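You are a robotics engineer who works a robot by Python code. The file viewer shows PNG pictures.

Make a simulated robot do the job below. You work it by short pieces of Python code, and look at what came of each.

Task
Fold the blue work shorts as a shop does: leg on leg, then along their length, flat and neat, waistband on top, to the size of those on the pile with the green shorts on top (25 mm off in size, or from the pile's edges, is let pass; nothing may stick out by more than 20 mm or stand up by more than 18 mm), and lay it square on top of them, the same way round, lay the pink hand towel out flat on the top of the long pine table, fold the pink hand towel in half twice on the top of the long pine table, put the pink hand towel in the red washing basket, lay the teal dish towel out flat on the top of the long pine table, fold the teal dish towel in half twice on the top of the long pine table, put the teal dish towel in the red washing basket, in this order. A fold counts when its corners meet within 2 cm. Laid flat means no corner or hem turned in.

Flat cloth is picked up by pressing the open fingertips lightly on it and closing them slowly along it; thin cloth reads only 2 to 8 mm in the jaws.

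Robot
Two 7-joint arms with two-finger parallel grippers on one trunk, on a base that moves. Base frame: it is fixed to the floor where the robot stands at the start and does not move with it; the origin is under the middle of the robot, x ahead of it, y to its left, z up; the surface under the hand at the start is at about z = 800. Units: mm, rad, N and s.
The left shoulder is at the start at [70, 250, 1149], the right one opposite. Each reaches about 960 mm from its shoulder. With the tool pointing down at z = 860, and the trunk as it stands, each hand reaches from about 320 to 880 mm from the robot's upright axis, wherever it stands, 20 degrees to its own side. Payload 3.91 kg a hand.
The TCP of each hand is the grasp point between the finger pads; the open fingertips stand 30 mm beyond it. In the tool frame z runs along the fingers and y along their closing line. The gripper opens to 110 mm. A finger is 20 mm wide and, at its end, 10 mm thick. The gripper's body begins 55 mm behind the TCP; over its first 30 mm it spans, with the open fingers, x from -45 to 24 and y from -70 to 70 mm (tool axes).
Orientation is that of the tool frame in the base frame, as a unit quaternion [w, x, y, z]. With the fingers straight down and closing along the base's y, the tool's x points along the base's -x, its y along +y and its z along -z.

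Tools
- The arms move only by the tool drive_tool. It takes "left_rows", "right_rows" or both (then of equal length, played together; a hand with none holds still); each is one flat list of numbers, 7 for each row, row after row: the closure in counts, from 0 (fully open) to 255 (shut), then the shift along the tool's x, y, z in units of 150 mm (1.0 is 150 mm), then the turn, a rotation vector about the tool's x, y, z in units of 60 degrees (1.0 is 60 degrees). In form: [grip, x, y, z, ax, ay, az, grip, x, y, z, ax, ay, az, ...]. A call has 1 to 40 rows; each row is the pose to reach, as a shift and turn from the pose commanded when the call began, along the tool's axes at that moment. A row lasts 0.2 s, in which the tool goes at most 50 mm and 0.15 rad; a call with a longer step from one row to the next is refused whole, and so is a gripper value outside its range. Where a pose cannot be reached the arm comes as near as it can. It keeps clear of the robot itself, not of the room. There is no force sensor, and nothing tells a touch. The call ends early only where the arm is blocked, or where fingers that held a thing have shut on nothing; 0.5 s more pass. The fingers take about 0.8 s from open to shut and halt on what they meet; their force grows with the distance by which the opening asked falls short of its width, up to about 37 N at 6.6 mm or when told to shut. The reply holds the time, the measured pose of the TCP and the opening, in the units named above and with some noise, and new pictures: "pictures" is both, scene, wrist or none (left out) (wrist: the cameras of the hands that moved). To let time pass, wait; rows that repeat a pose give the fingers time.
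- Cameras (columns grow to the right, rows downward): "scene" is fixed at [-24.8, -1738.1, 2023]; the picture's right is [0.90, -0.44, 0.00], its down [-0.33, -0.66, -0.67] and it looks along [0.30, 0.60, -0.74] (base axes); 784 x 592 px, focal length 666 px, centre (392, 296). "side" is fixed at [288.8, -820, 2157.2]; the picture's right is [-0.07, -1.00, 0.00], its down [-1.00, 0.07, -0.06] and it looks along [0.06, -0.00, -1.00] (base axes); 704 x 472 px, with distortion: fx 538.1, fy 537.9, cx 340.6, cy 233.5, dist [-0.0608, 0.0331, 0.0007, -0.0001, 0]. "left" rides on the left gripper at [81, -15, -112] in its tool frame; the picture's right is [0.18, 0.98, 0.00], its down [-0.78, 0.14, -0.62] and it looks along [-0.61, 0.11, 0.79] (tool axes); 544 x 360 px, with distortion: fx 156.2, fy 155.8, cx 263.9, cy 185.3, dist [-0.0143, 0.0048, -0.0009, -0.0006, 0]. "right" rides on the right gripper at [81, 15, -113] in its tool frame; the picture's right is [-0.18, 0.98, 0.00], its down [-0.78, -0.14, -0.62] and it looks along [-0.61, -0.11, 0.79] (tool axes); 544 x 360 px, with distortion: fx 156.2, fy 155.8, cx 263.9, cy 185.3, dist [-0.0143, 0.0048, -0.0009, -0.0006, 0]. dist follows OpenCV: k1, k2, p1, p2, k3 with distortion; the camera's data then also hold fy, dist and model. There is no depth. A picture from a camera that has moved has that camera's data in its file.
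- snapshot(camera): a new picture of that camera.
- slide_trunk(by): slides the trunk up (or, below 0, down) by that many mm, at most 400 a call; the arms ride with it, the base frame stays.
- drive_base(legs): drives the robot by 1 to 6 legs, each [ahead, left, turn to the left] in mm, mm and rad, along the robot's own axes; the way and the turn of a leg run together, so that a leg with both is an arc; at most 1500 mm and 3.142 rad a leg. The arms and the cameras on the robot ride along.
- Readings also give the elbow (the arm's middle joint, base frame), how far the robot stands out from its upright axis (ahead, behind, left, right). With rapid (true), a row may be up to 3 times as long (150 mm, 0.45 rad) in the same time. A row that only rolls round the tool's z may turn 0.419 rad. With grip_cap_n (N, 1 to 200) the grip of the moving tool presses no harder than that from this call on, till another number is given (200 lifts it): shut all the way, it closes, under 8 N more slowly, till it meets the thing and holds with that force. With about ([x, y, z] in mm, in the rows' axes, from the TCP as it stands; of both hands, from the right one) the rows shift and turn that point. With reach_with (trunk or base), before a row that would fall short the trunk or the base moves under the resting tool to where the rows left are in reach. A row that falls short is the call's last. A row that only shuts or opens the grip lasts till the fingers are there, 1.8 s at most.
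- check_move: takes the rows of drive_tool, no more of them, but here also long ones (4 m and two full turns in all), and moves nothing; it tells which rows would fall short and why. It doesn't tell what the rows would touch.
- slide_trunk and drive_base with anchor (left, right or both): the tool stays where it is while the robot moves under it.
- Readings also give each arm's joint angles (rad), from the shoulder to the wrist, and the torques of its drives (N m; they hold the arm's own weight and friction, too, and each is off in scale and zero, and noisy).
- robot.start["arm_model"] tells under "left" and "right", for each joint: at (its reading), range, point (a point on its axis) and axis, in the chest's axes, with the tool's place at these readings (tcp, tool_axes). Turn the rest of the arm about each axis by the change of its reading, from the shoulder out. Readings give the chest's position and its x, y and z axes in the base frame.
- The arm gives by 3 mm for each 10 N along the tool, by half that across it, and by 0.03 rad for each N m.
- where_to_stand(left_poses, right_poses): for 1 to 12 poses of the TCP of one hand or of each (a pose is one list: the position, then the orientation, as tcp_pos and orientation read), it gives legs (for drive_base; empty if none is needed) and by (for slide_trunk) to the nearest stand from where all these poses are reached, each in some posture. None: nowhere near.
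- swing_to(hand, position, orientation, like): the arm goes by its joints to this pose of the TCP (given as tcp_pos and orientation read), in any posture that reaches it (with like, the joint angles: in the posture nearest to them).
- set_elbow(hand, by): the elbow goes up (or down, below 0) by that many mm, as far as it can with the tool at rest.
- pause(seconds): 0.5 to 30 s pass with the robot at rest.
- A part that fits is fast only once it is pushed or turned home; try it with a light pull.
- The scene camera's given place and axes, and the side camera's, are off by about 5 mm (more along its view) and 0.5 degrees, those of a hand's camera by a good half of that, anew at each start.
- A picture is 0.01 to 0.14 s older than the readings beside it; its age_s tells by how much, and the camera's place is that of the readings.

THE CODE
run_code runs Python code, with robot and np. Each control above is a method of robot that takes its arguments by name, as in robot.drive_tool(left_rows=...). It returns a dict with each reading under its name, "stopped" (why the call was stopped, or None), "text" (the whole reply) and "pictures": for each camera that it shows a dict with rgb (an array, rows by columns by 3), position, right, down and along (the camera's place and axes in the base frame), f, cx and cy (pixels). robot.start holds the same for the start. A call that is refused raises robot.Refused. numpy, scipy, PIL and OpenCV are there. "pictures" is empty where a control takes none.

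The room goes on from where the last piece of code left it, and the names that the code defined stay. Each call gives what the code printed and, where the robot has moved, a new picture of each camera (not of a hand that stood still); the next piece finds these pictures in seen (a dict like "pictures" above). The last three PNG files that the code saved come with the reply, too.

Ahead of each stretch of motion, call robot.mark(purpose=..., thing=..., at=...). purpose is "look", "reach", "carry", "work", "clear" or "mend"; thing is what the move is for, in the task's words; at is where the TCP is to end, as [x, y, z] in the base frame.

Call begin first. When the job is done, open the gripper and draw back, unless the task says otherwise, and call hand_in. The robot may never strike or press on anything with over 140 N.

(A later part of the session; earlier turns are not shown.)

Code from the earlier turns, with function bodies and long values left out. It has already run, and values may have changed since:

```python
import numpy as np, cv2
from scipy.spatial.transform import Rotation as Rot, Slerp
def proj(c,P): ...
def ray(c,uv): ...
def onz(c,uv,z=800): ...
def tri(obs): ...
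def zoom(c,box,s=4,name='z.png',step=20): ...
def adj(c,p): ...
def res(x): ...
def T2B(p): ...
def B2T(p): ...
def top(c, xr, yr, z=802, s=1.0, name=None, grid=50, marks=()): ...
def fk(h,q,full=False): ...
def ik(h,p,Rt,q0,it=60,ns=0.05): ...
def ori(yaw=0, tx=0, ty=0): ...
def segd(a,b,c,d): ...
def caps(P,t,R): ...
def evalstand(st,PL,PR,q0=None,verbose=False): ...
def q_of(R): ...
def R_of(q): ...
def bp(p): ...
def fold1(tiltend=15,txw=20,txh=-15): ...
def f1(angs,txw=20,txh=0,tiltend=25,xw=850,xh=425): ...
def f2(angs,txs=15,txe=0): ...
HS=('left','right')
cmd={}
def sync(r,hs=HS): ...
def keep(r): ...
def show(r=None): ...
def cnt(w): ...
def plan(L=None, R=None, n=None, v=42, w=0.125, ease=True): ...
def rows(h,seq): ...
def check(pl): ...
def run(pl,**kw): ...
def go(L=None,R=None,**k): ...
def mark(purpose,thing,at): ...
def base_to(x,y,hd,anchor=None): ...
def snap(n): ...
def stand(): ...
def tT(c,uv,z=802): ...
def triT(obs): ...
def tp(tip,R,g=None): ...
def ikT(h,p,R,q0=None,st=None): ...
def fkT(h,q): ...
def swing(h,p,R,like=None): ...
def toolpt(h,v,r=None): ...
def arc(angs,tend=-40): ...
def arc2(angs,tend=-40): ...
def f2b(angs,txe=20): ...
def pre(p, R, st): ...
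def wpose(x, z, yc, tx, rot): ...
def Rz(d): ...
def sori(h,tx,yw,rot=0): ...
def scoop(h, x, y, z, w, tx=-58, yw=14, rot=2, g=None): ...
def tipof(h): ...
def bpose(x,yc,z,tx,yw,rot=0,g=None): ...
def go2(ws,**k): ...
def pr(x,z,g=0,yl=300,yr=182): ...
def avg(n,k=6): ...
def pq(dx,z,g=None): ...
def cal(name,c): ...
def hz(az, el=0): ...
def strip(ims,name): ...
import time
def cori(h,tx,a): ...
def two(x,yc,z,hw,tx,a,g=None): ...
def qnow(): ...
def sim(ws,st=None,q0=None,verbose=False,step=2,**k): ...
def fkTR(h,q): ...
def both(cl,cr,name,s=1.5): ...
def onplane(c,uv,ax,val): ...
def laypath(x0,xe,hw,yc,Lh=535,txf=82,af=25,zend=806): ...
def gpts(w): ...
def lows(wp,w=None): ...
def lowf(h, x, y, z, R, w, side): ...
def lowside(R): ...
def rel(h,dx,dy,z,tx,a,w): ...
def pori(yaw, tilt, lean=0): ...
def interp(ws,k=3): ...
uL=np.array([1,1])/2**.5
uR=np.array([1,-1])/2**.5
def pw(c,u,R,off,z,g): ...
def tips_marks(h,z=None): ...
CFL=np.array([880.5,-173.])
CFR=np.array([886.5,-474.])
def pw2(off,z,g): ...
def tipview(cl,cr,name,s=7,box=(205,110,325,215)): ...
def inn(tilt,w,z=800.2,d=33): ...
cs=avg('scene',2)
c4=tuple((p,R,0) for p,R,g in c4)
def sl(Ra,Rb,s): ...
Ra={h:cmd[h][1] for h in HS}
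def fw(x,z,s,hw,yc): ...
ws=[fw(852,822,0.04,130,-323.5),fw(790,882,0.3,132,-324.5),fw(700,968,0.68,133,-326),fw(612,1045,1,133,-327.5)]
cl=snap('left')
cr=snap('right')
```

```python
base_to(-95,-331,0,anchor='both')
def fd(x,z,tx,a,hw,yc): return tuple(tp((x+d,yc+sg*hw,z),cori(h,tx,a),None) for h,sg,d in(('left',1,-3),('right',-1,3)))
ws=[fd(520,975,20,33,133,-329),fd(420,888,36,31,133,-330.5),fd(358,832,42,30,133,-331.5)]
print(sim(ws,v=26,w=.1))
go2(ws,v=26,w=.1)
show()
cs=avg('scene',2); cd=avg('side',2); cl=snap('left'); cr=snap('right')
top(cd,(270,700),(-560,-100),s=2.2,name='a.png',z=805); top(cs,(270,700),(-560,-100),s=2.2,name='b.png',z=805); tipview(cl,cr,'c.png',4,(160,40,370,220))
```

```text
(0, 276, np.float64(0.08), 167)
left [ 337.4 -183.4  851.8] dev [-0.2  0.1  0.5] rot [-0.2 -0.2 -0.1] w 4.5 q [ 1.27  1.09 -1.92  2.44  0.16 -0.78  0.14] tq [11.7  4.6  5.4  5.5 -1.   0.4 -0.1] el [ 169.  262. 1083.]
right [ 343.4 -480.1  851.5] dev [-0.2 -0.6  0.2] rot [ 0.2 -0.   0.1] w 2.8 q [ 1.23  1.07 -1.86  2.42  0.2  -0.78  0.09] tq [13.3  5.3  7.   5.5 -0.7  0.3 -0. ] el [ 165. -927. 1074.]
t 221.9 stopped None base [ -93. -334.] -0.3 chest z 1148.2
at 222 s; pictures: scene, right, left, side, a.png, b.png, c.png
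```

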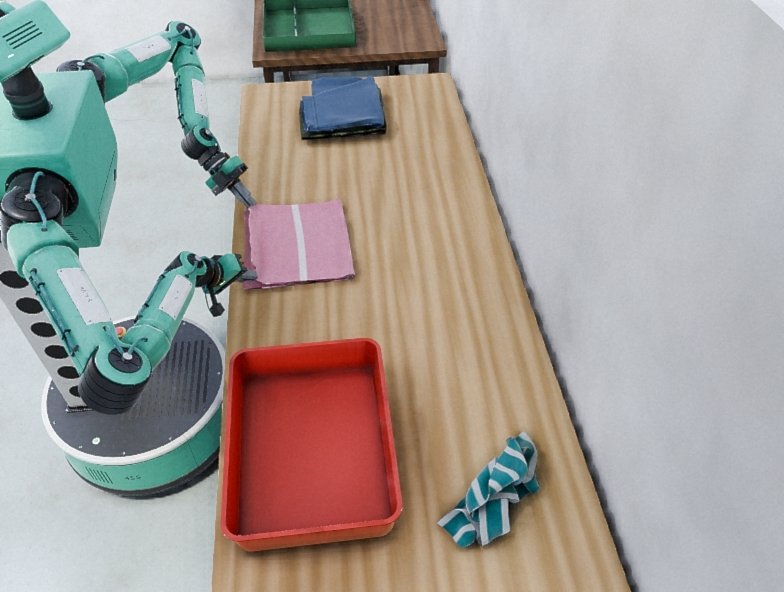

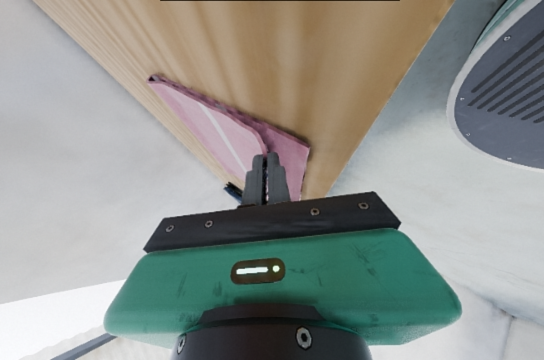

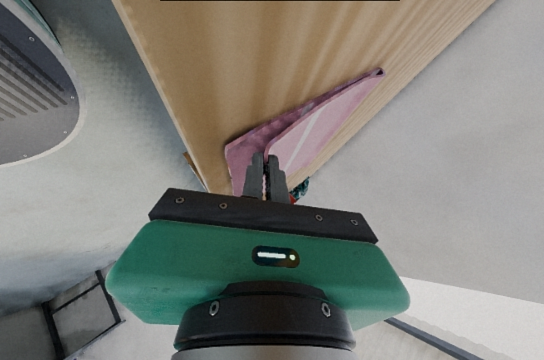

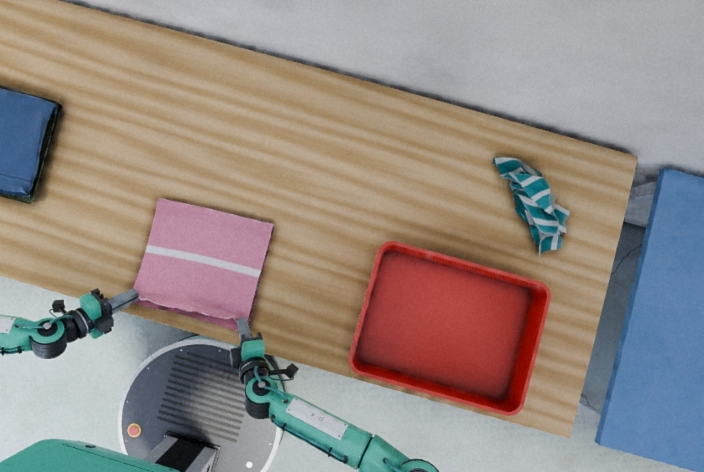

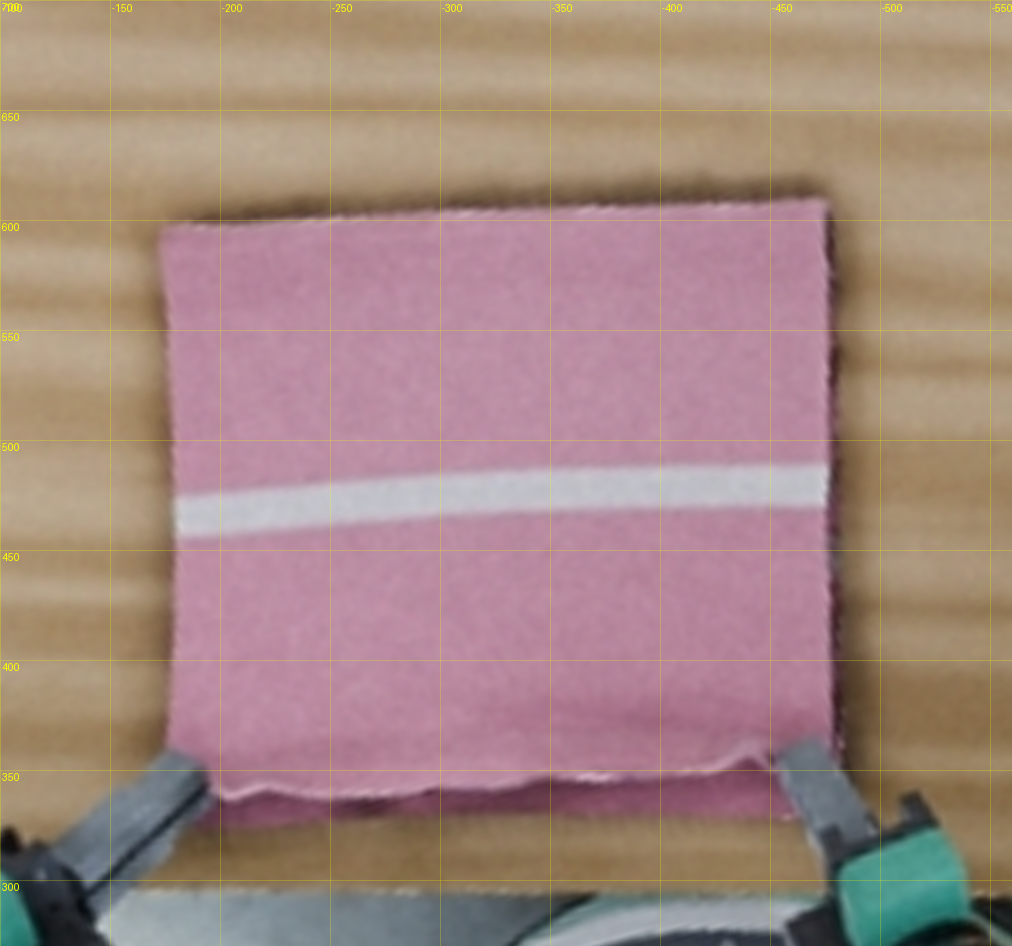

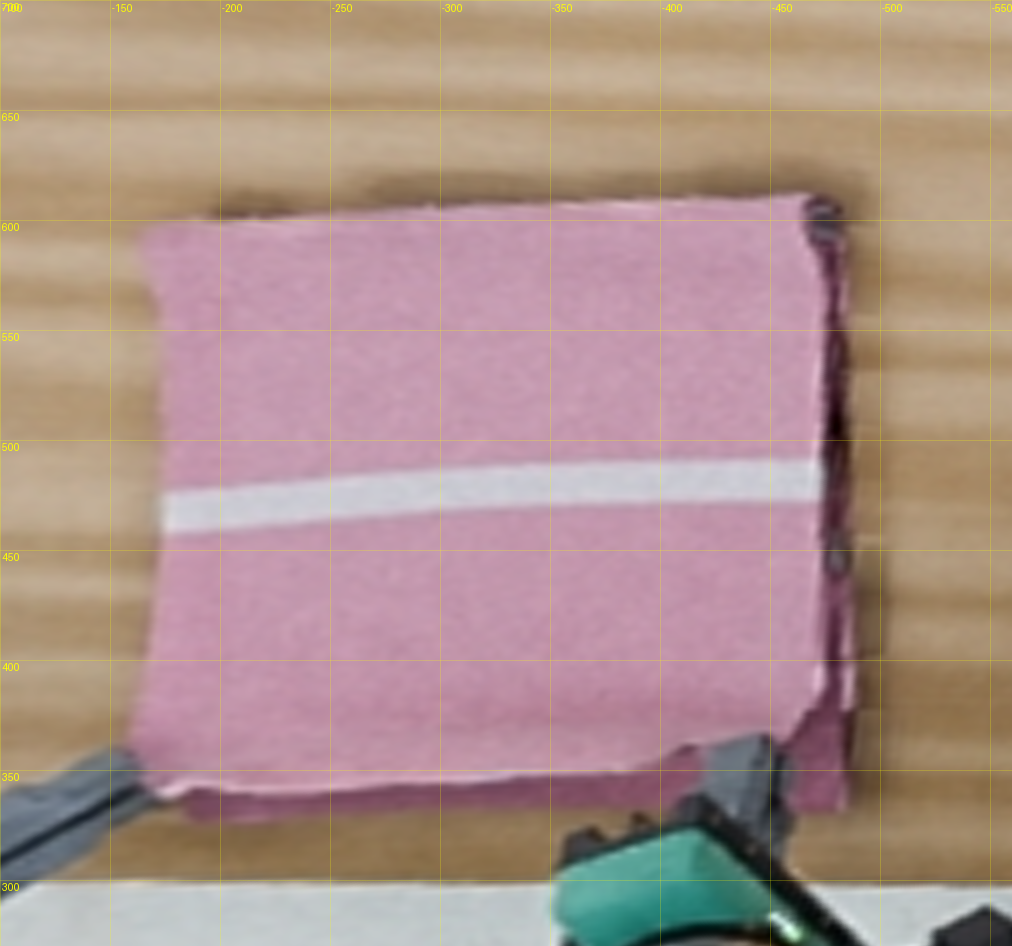

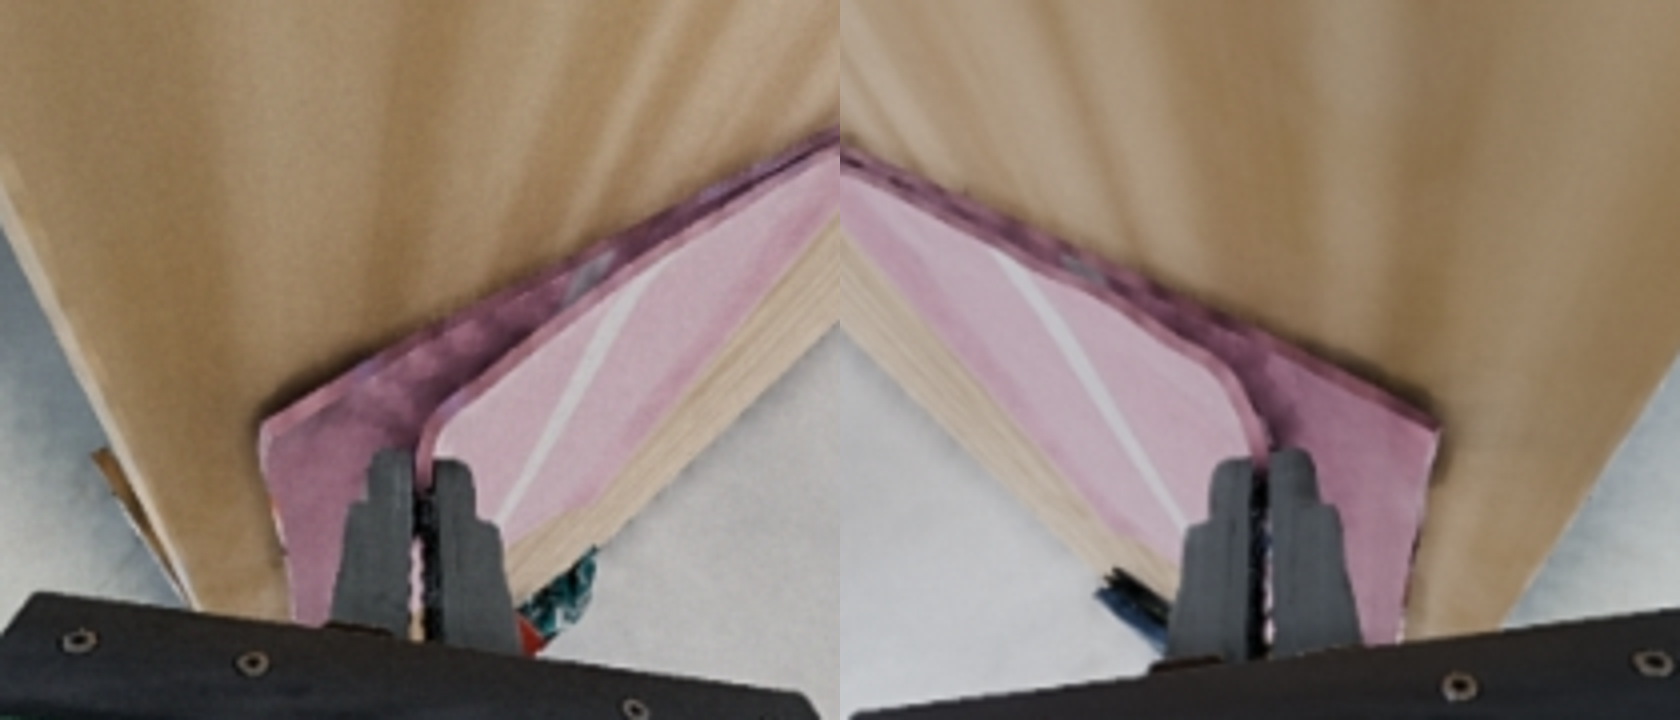

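```python
TP={'left':np.array([347,-200.5]),'right':np.array([346,-467.])}
def rel2(h,dx,dy,z,tx,a,w,g=-1):
    s=1 if h=='left' else -1; R=cori(h,tx,a)
    p,R,_=lowf(h,TP[h][0]-1+dx,TP[h][1]+s*dy,z,R,w,lowside(R)); return (p,R,w if g==-1 else g)
w0=tuple(rel2(h,0,0,806,42,30,4,None) for h in HS)
go2([w0],n=[3])
cd=avg('side',2); top(cd,(270,700),(-560,-100),s=2.2,name='a.png',z=806); show()
```

```text
left [ 330.2 -185.5  836.6] dev [ 0.   0.  -0.5] rot [-0.1 -0.  -0. ] w 4.5 q [ 1.22  1.08 -1.92  2.43  0.09 -0.78  0.17] tq [12.2  5.4  4.9  6.  -1.   0.6 -0.1] el [ 168.  260. 1071.]
right [ 329.  -482.4  837.6] dev [-0.1 -0.4  0.5] rot [ 0.2 -0.   0.1] w 2.8 q [ 1.17  1.08 -1.86  2.43  0.12 -0.78  0.12] tq [12.7  4.9  6.6  5.9 -0.6  0.2  0.1] el [ 157. -928. 1064.]
t 223.0 stopped None base [ -93. -334.] -0.3 chest z 1148.2
at 223 s; pictures: scene, right, left, side, a.png
```

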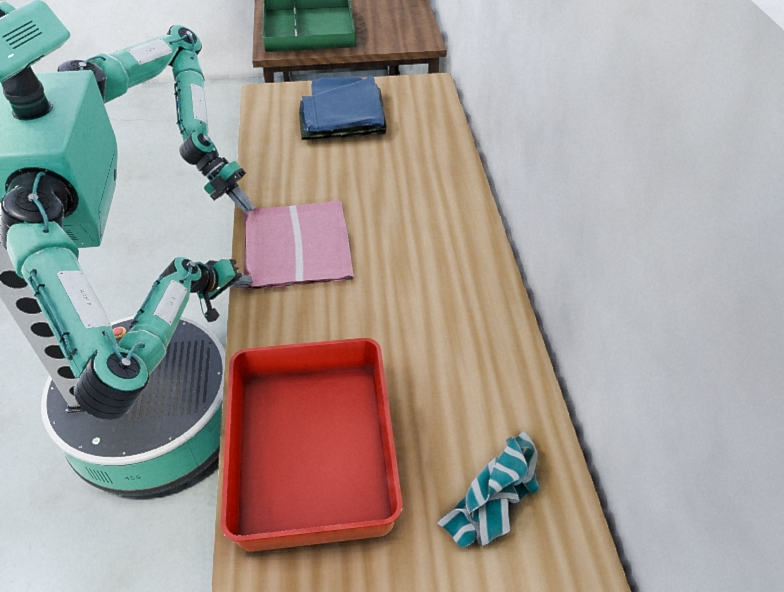

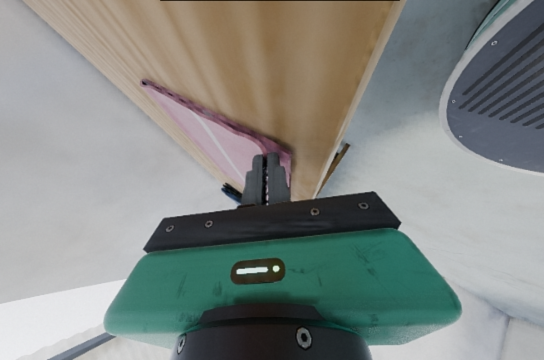

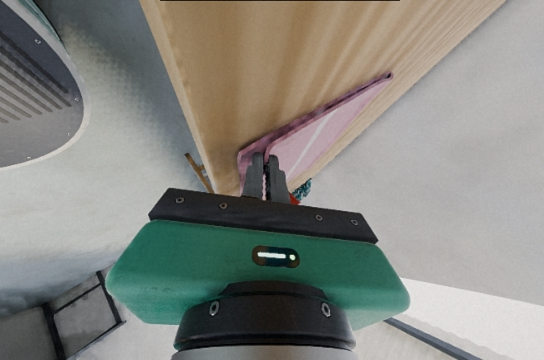

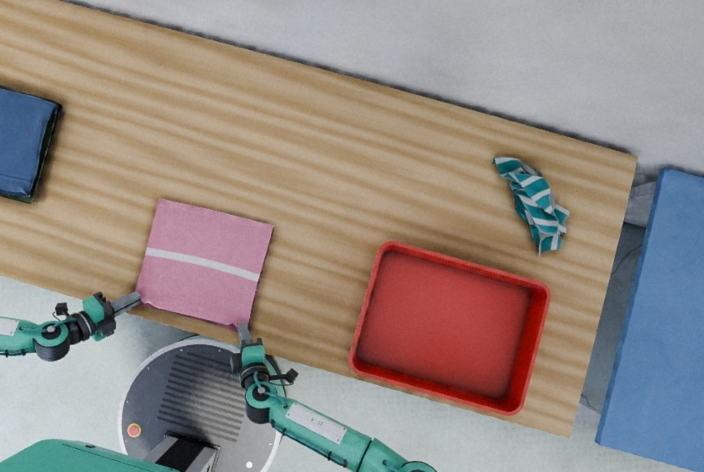

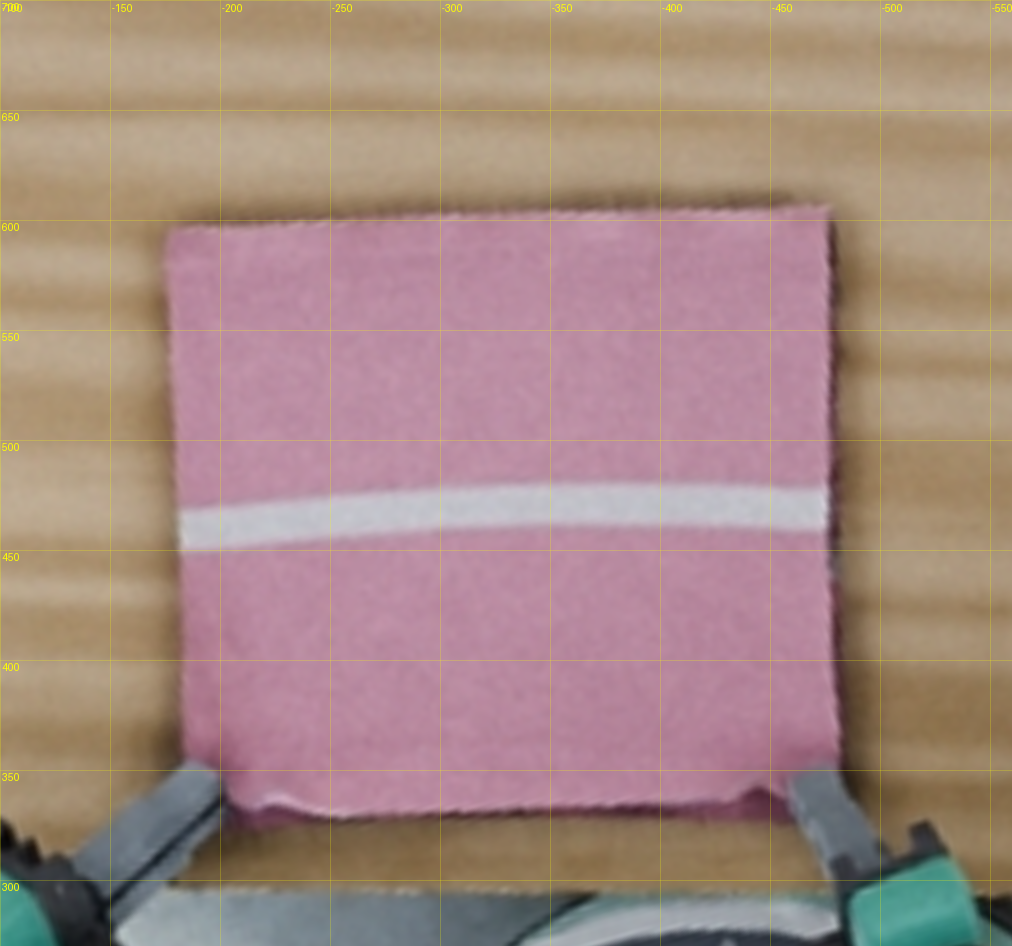

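```python
def dori(ang,tilt,flip=False,lean=0):
    # outer finger toward horizontal direction ang (deg); tilt>0: tips lean toward the outer finger's side
    if not flip: return pori(ang-90,tilt,lean)
    return pori(ang+90,-tilt,lean)
def fold2path(sg,Ns,Fs,Ne,Fe,flipN,flipF,te=28,z=816,hN=(45,30)):
    # sg=+1: fold toward +Y
    aN0=-sg*(90+hN[0]); aN1=-sg*(90-hN[1]); aF=-sg*90
    out=[]
    for s,t in((0,-5),(.25,0),(.5,8),(.75,20),(1,te)):
        hgt=802+(z-802)*s+(0.5-abs(s-.5))*2*115
        n_=np.array(Ns)*(1-s)+np.array(Ne)*s; f_=np.array(Fs)*(1-s)+np.array(Fe)*s
        out.append((tp((*n_,hgt),dori(aN0+(aN1-aN0)*s,t,flipN)),tp((*f_,hgt),dori(aF,t,flipF))))
    out.append((tp((Ne[0]-20,Ne[1]+sg*45,z+5),dori(aN1,te-5,flipN)),tp((Fe[0],Fe[1]+sg*50,z+5),dori(aF,te-5,flipF))))
    return out
t0=time.time(); resu=[]
QN2={'left':np.array([1.7,.7,-1.7,1.8,1.7,-1.2,0]),'right':np.array([1.7,.7,-1.7,1.8,1.7,-1.2,0])}
for sg in(1,-1):
    a,b=(-463,-198) if sg==1 else (-198,-463)
    for near in HS:
        P=fold2path(sg,(345,a),(578,a),(342,b),(575,b),sg==1,sg==1)
        PL=[p[0 if near=='left' else 1] for p in P]; PR=[p[1 if near=='left' else 0] for p in P]
        s=1 if near=='left' else -1
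        for hd in(25,45):
            for d in(520,600):
                for off in(-60,40):
                    c=np.array([460,-330])-d*np.array([np.cos(np.radians(hd*s)),np.sin(np.radians(hd*s))])+np.array([0,off*sg])
                    if c[0]>105: continue
                    r=evalstand((c[0],c[1],hd*s,1200),PL,PR,QN2); resu.append((r,sg,near,c.round(),hd*s))
resu.sort(key=lambda r:(r[0][0],-r[0][2]))
for r in resu[:14]: print(r)
print(time.time()-t0)
```

```text
((0, 68, np.float64(0.32), 77), 1, 'right', array([36., 34.]), -45)
((0, 68, np.float64(0.31), 76), -1, 'left', array([  36., -694.]), 45)
((0, 68, np.float64(0.22), 67), -1, 'left', array([  92., -738.]), 45)
((0, 68, np.float64(0.2), 68), 1, 'right', array([92., 78.]), -45)
((0, 68, np.float64(0.18), -3), 1, 'right', array([ 92., -22.]), -45)
((0, 68, np.float64(0.17), -4), -1, 'left', array([  92., -638.]), 45)
((0, 68, np.float64(0.13), 133), 1, 'right', array([ -84., -136.]), -25)
((0, 68, np.float64(0.12), 133), -1, 'left', array([ -84., -524.]), 25)
((0, 68, np.float64(0.08), 91), -1, 'left', array([ -11., -590.]), 25)
((0, 68, np.float64(0.05), 92), 1, 'right', array([-11., -70.]), -25)
((0, 68, np.float64(0.04), 54), 1, 'right', array([ -11., -170.]), -25)
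((0, 68, np.float64(0.03), 54), -1, 'left', array([ -11., -490.]), 25)
((26, 68, np.float64(0.16), 100), 1, 'left', array([  92., -658.]), 45)
((32, 68, np.float64(0.15), 101), -1, 'right', array([92., -2.]), -45)
3.8671934604644775
at 223 s; pictures: none, as the robot has not moved
```

```python
P=fold2path(-1,(345,-198),(578,-198),(342,-463),(575,-463),False,False)
PL=[p[0] for p in P]; PR=[p[1] for p in P]; resu=[]
for hd in(30,38,45):
    for x in(-70,-20,30):
        for y in(-580,-640,-700):
            resu.append((evalstand((x,y,hd,1149),PL,PR,QN2),x,y,hd))
resu.sort(key=lambda r:(r[0][0],-r[0][2]))
for r in resu[:8]: print(r)
r=resu[0]; evalstand((r[1],r[2],r[3],1149),PL,PR,QN2,verbose=True)
```

```text
((0, 68, np.float64(0.3), 84), 30, -700, 45)
((0, 68, np.float64(0.28), 120), -20, -700, 45)
((0, 68, np.float64(0.22), 96), -20, -640, 38)
((0, 68, np.float64(0.21), 57), 30, -640, 38)
((0, 68, np.float64(0.2), 137), -70, -640, 38)
((0, 68, np.float64(0.17), 128), -70, -580, 30)
((0, 68, np.float64(0.16), 83), -20, -580, 30)
((0, 68, np.float64(0.15), 69), 30, -640, 30)
 l e0 [ 1.35  0.62 -1.6   1.71  1.41 -1.36  1.09] el[ -23.  -89. 1074.] r e0 [ 1.38  0.02 -1.55  0.69  1.43 -1.52  1.47] el[ 521. -541. 1074.] 68
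 l e0 [ 1.5   0.53 -1.66  1.85  1.48 -1.47  0.99] el[  18.  -93. 1123.] r e0 [ 1.46  0.32 -1.56  1.22  1.48 -1.51  1.68] el[ 599. -633. 1108.] 79
 l e0 [ 1.73  0.37 -1.76  1.96  1.57 -1.5   0.92] el[  74. -119. 1206.] r e0 [ 1.53  0.58 -1.53  1.59  1.51 -1.45  1.8 ] el[ 639. -726. 1137.] 78
 l e0 [ 1.71  0.14 -1.9   2.05  1.34 -1.52  0.95] el[ 152. -168. 1199.] r e0 [ 1.29  0.84 -1.41  1.88  1.29 -1.24  1.83] el[ 646. -836. 1076.] 90
 l e0 [ 1.6  -0.05 -2.    2.09  1.07 -1.57  0.92] el[ 208. -221. 1154.] r e0 [ 0.95  1.03 -1.22  2.04  1.13 -1.06  1.77] el[ 619. -934. 1028.] 106
 l e0 [ 1.57 -0.1  -1.95  2.11  1.14 -1.58  0.97] el[ 221. -237. 1144.] r e0 [ 0.95  1.13 -1.21  2.11  1.18 -1.13  1.74] el[ 614. -967. 1048.] 121
at 223 s; pictures: none, as the robot has not moved
```

```python
seq=[(0,0,806,42,30,12),(-3,3,806,41,31,24),(-17,19,806,36,34,30),(-34,42,809,26,34,36),(-22,52,865,10,24,38)]
ws=[tuple(rel2(h,*s) for h in HS) for s in seq]
ws.append((tp((370,-150,950),ori(-55),38),tp((420,-500,950),ori(55),38)))
print(sim(ws,n=[1.5,2,2,2,3,4]))
mark('clear','pink hand towel',ws[-1][0][0])
go2(ws,n=[1.5,2,2,2,3,4])
show()
cs=avg('scene',3); cd=avg('side',3); cl=avg('left',2); cr=avg('right',2)
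top(cd,(270,700),(-560,-100),s=2.2,name='a.png',z=805); top(cs,(270,700),(-560,-100),s=2.2,name='b.png',z=805)
i1=top(cl,(290,630),(-280,-130),s=3,name='im',grid=20,z=805); i2=top(cr,(290,630),(-520,-370),s=3,name='im',grid=20,z=805); strip([i1,i2],'c.png')
```

```text
(0, 216, np.float64(0.09), 162)
left [ 370.8 -150.   979.5] dev [ 0.8  0.  -0.5] rot [-0.1 -0.2 -0. ] w 39.2 q [ 2.04  0.78 -2.05  2.17  1.76 -1.28  0.32] tq [17.4 -2.7  6.3 -1.1 -0.5  0.4 -0. ] el [ 246.  185. 1273.]
right [ 419.7 -499.9  980.4] dev [-0.3  0.1  0.4] rot [ 0. -0.  0.] w 38.8 q [ 1.96  0.7  -1.99  2.    1.78 -1.31  0.25] tq [20.5 -1.7  9.4 -0.8 -0.2  0.1  0. ] el [ 269. -828. 1263.]
t 228.3 stopped None base [ -93. -334.] -0.3 chest z 1149.3
at 228 s; pictures: scene, right, left, side, a.png, b.png, c.png
```

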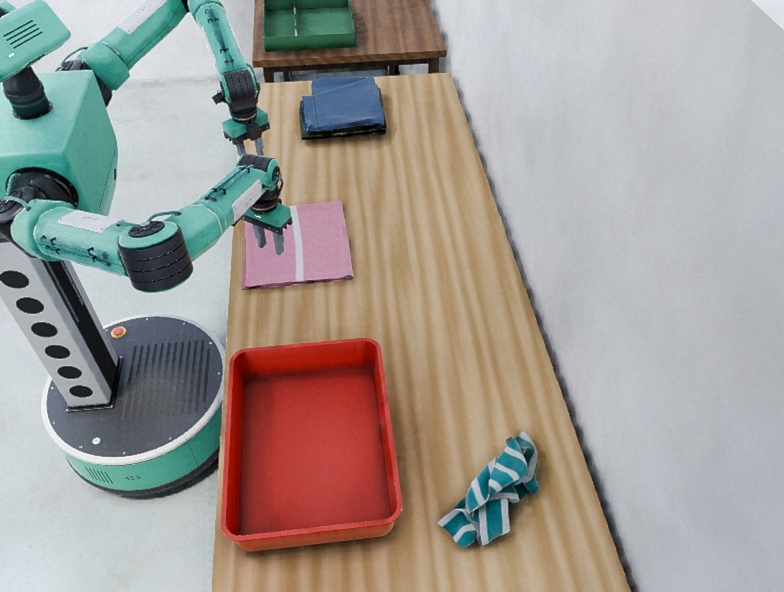

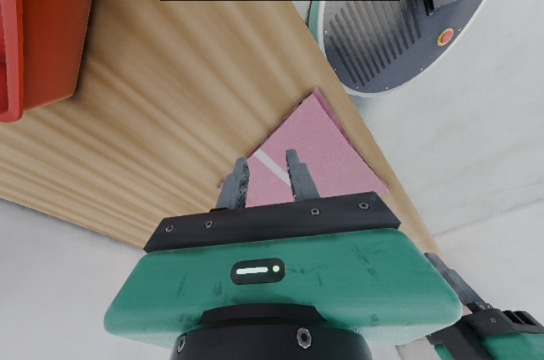

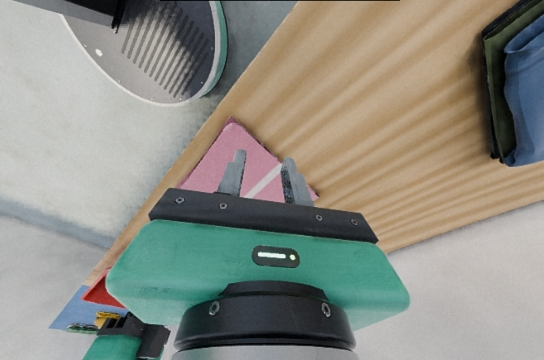

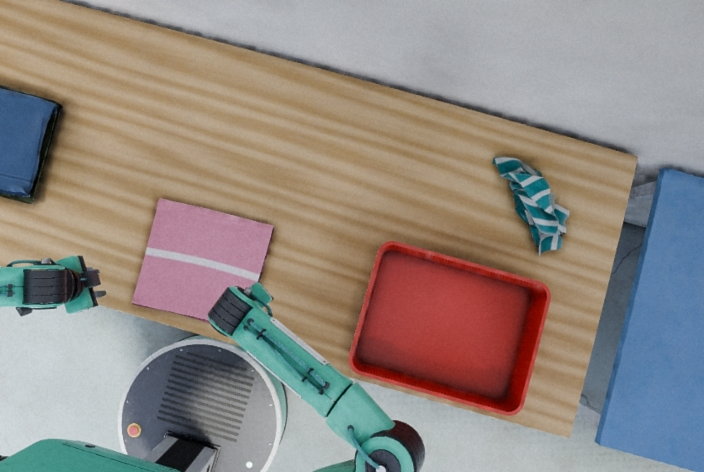

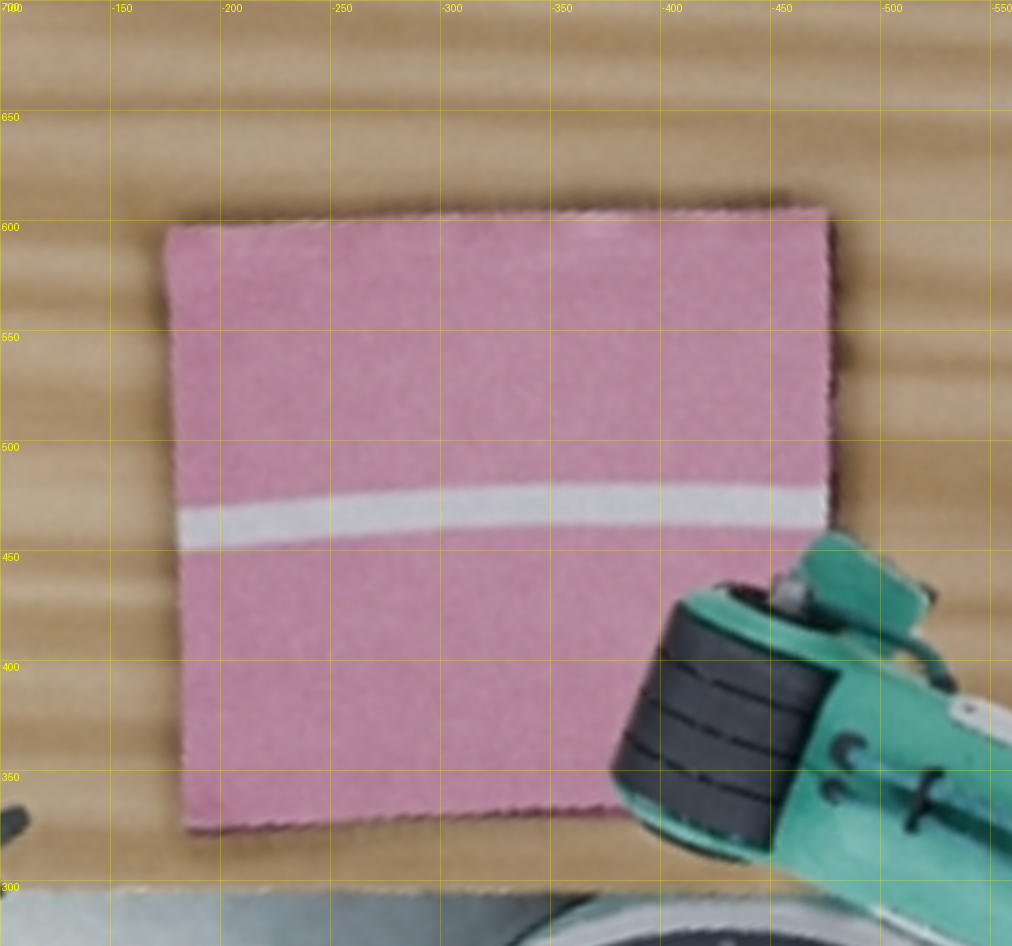

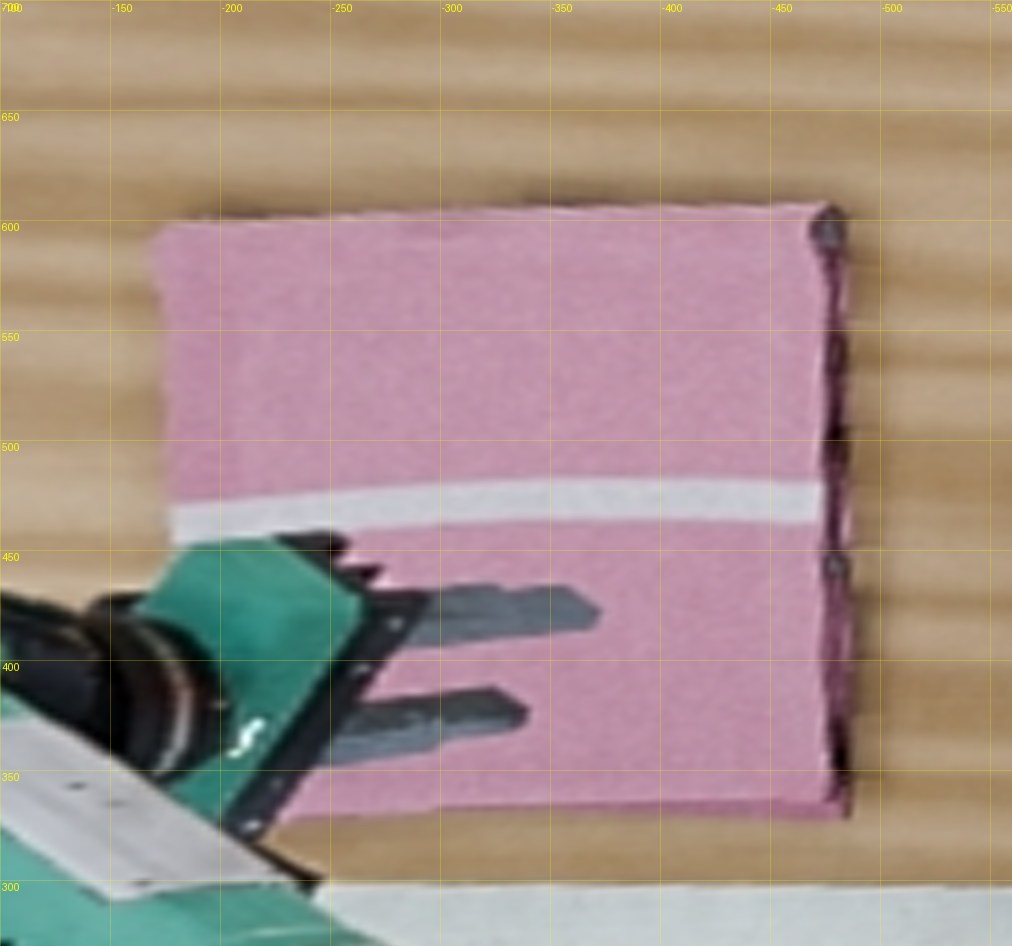

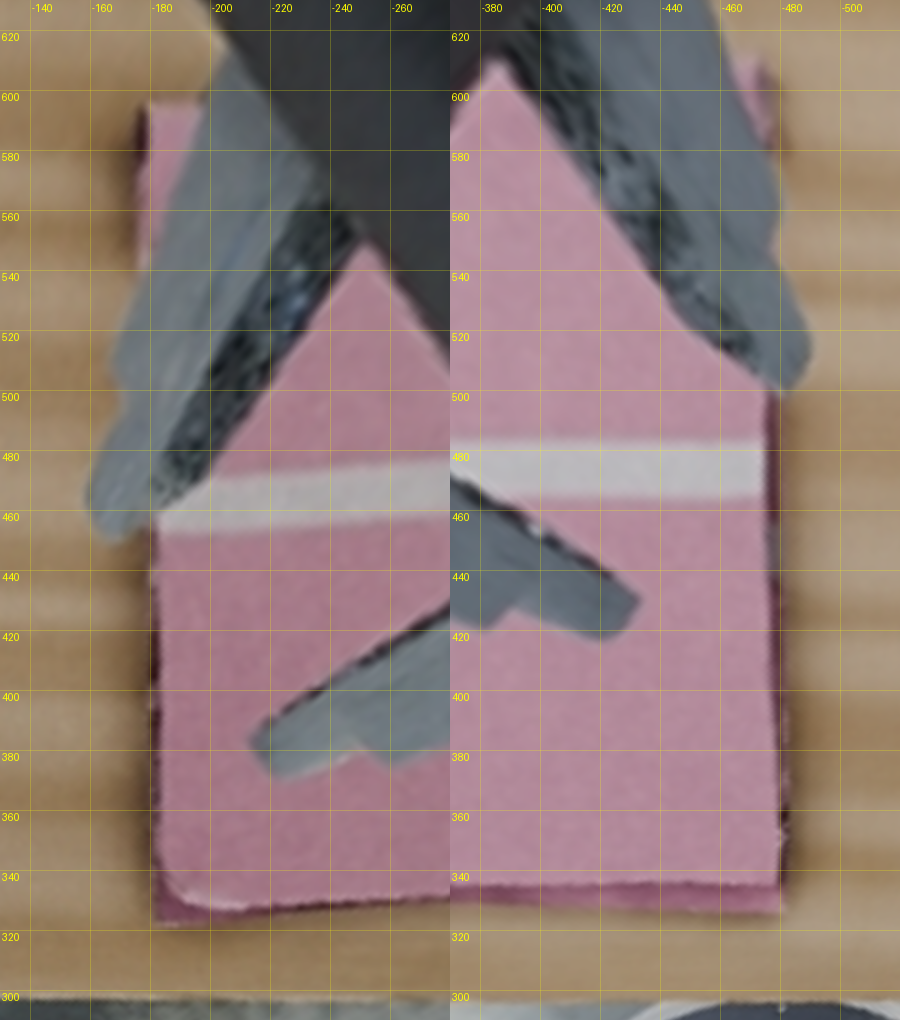

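```python
def pin(c,ang,d,tilt,w,zin,flip=False,g=-1,lean=0):
    # inner pad's tip edge d mm inside the point c; tilt<0: outer finger lower
    u=np.array([np.cos(np.radians(ang)),np.sin(np.radians(ang))]); R=dori(ang,tilt,flip,lean)
    p,R,_=lowf(None,*(np.array(c,float)-u*d),zin,R,w,1 if flip else -1); return (p,R,w if g==-1 else g)
N2=np.array([323,-182.]); F2=np.array([572,-177.])
mark('reach','pink hand towel',pin(N2,135,40,-5,44,803)[0])
base_to(-10,-690,44)
ws=[(pin(N2,135,40,-4,44,880),pin(F2,90,32,-4,36,890)),(pin(N2,135,40,-5,44,826),pin(F2,90,32,-6,36,826))]
print(sim(ws))
go2(ws)
show()
cl=avg('left',2); cr=avg('right',2)
i1=top(cl,(290,390),(-240,-140),s=6,name='im',grid=10,marks=tips_marks('left'),z=804); i2=top(cr,(520,620),(-240,-140),s=6,name='im',grid=10,marks=tips_marks('right'),z=804)
strip([i1,i2],'a.png'); tipview(cl,cr,'b.png')
```

```text
(0, 73, np.float64(0.26), 277)
left [ 334.2 -193.8  855.2] dev [ 0.3 -0.8  1.2] rot [ 0.1 -0.  -0. ] w 45.1 q [ 1.78  0.5  -2.13  1.69  1.75 -1.02  1.12] tq [24.6 -0.7  7.7 -0.9 -0.4  0.3 -0.1] el [   2.  -91. 1214.]
right [ 572.6 -189.6  854.6] dev [ 0.6 -1.6  0.6] rot [0.  0.1 0. ] w 35.7 q [ 1.54 -0.09 -2.04  0.51  1.94 -1.42  1.32] tq [28.9 -0.1  4.8 -2.9 -0.2 -0.1  0. ] el [ 459. -518. 1130.]
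t 235.5 stopped None base [ -16. -695.] 43.0 chest z 1149.0
at 236 s; pictures: scene, right, left, side, a.png, b.png
```

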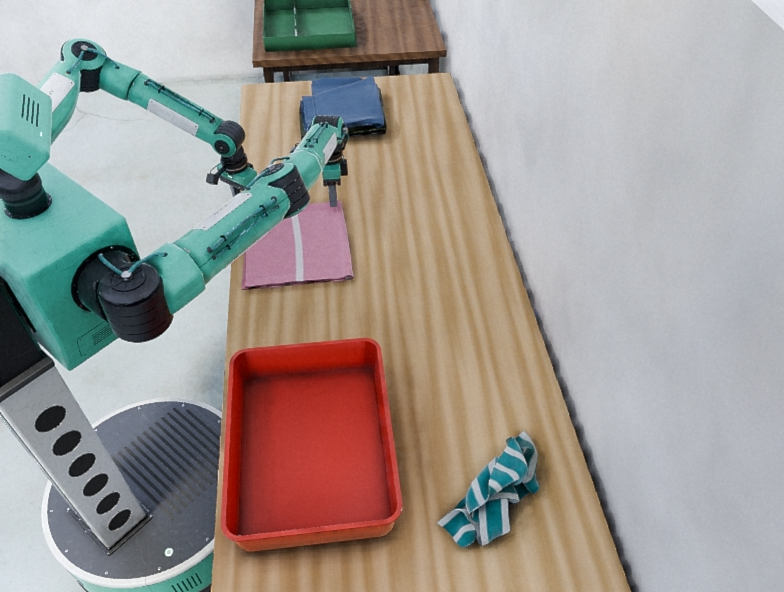

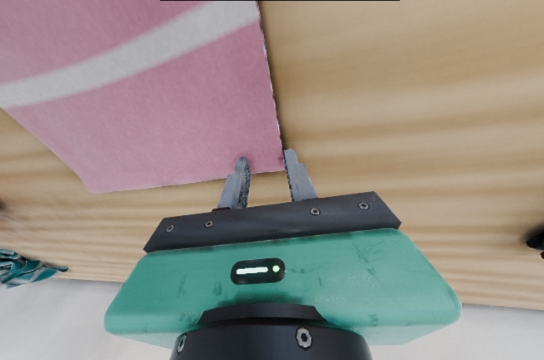

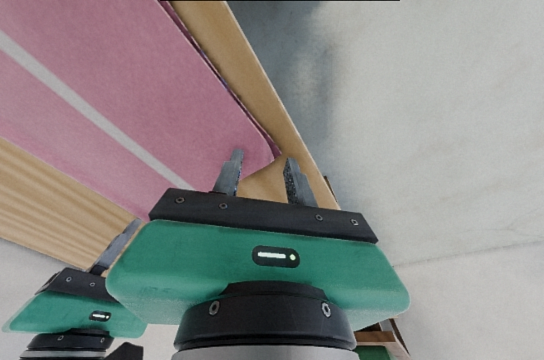

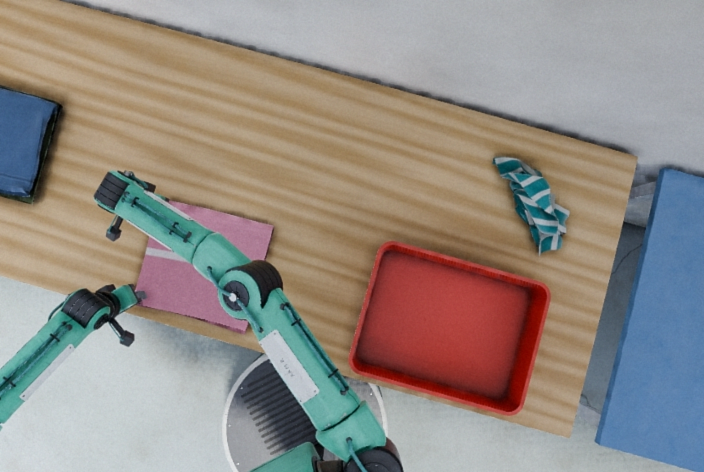

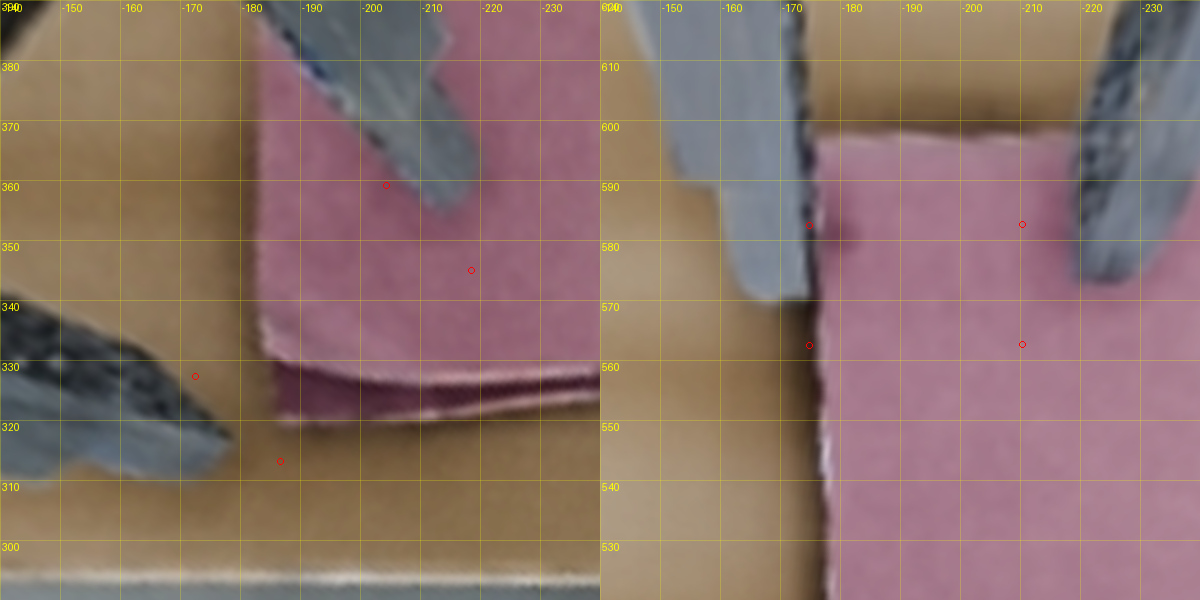

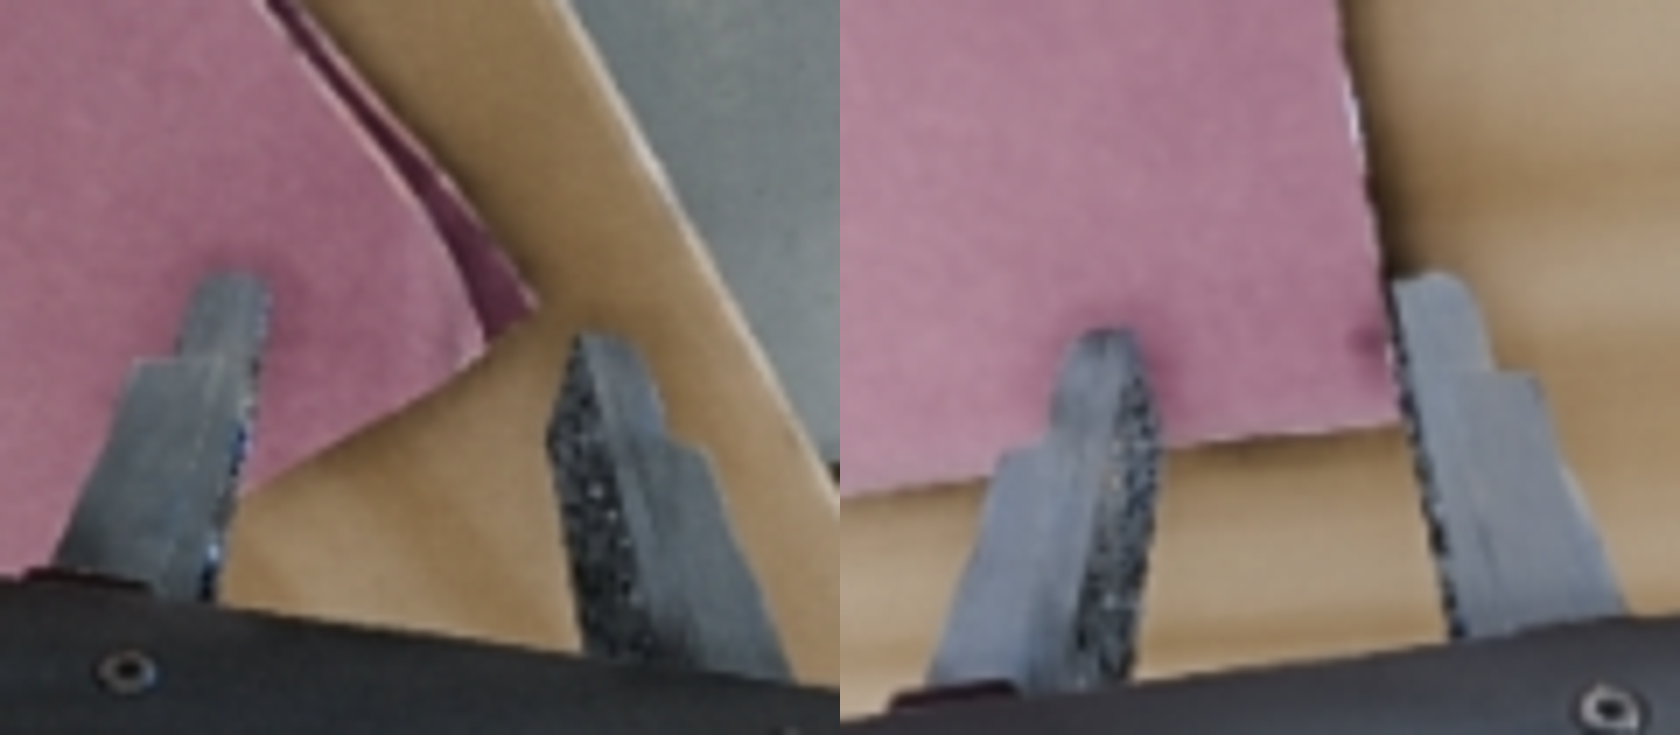

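```python
N2=np.array([319.5,-185.]); F2=np.array([570,-173.])
def p2(tl,wl,tr,wr,z=802.3,g=-1): return (pin(N2,135,40,tl,wl,z,g=g),pin(F2,90,33,tr,wr,z,g=g))
go2([p2(-4.5,44,-5.5,36)],n=[3]); show()
go2([p2(-6,30,-7,25),p2(-2,24,-2,20),p2(6,18,6,16)],n=[3,1.5,1.5],grip_cap_n=12); show()
cl=avg('left',2); cr=avg('right',2); tipview(cl,cr,'b.png')
```

```text
left [ 331.1 -197.6  833.6] dev [ 0.5 -1.5  3.1] rot [ 0.1 -0.1 -0.1] w 45.1 q [ 1.75  0.49 -2.15  1.69  1.71 -0.99  1.14] tq [21.1  0.5  5.9 -0.2 -0.4  0.  -0.1] el [   8.  -92. 1203.]
right [ 570.6 -186.7  833.5] dev [ 0.6 -1.5  3.1] rot [-0.1  0.1 -0.1] w 36.0 q [ 1.5  -0.12 -2.03  0.45  1.93 -1.41  1.29] tq [26.2 -0.7  4.  -1.5 -0.   0.1  0.1] el [ 449. -512. 1112.]
t 236.6 stopped None base [ -15. -695.] 43.0 chest z 1149.0
left [ 344.3 -210.8  837.2] dev [ 0.6 -1.6  3.1] rot [0.1 0.1 0.2] w 20.3 q [ 1.78  0.35 -2.18  1.64  1.72 -1.13  1.23] tq [21.8 -0.4  5.3 -1.  -0.2  0.1 -0.1] el [  57. -117. 1217.]
right [ 570.1 -203.4  836.7] dev [ 0.1 -2.2  2.7] rot [ 0.1 -0.2 -0.1] w 15.0 q [ 1.62  0.09 -2.1   0.9   1.96 -1.09  1.47] tq [25.   1.8  5.9 -2.5  0.1  0.1  0. ] el [ 512. -570. 1157.]
t 238.3 stopped None base [ -16. -695.] 43.0 chest z 1148.0
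at 238 s; pictures: scene, right, left, side, b.png
```

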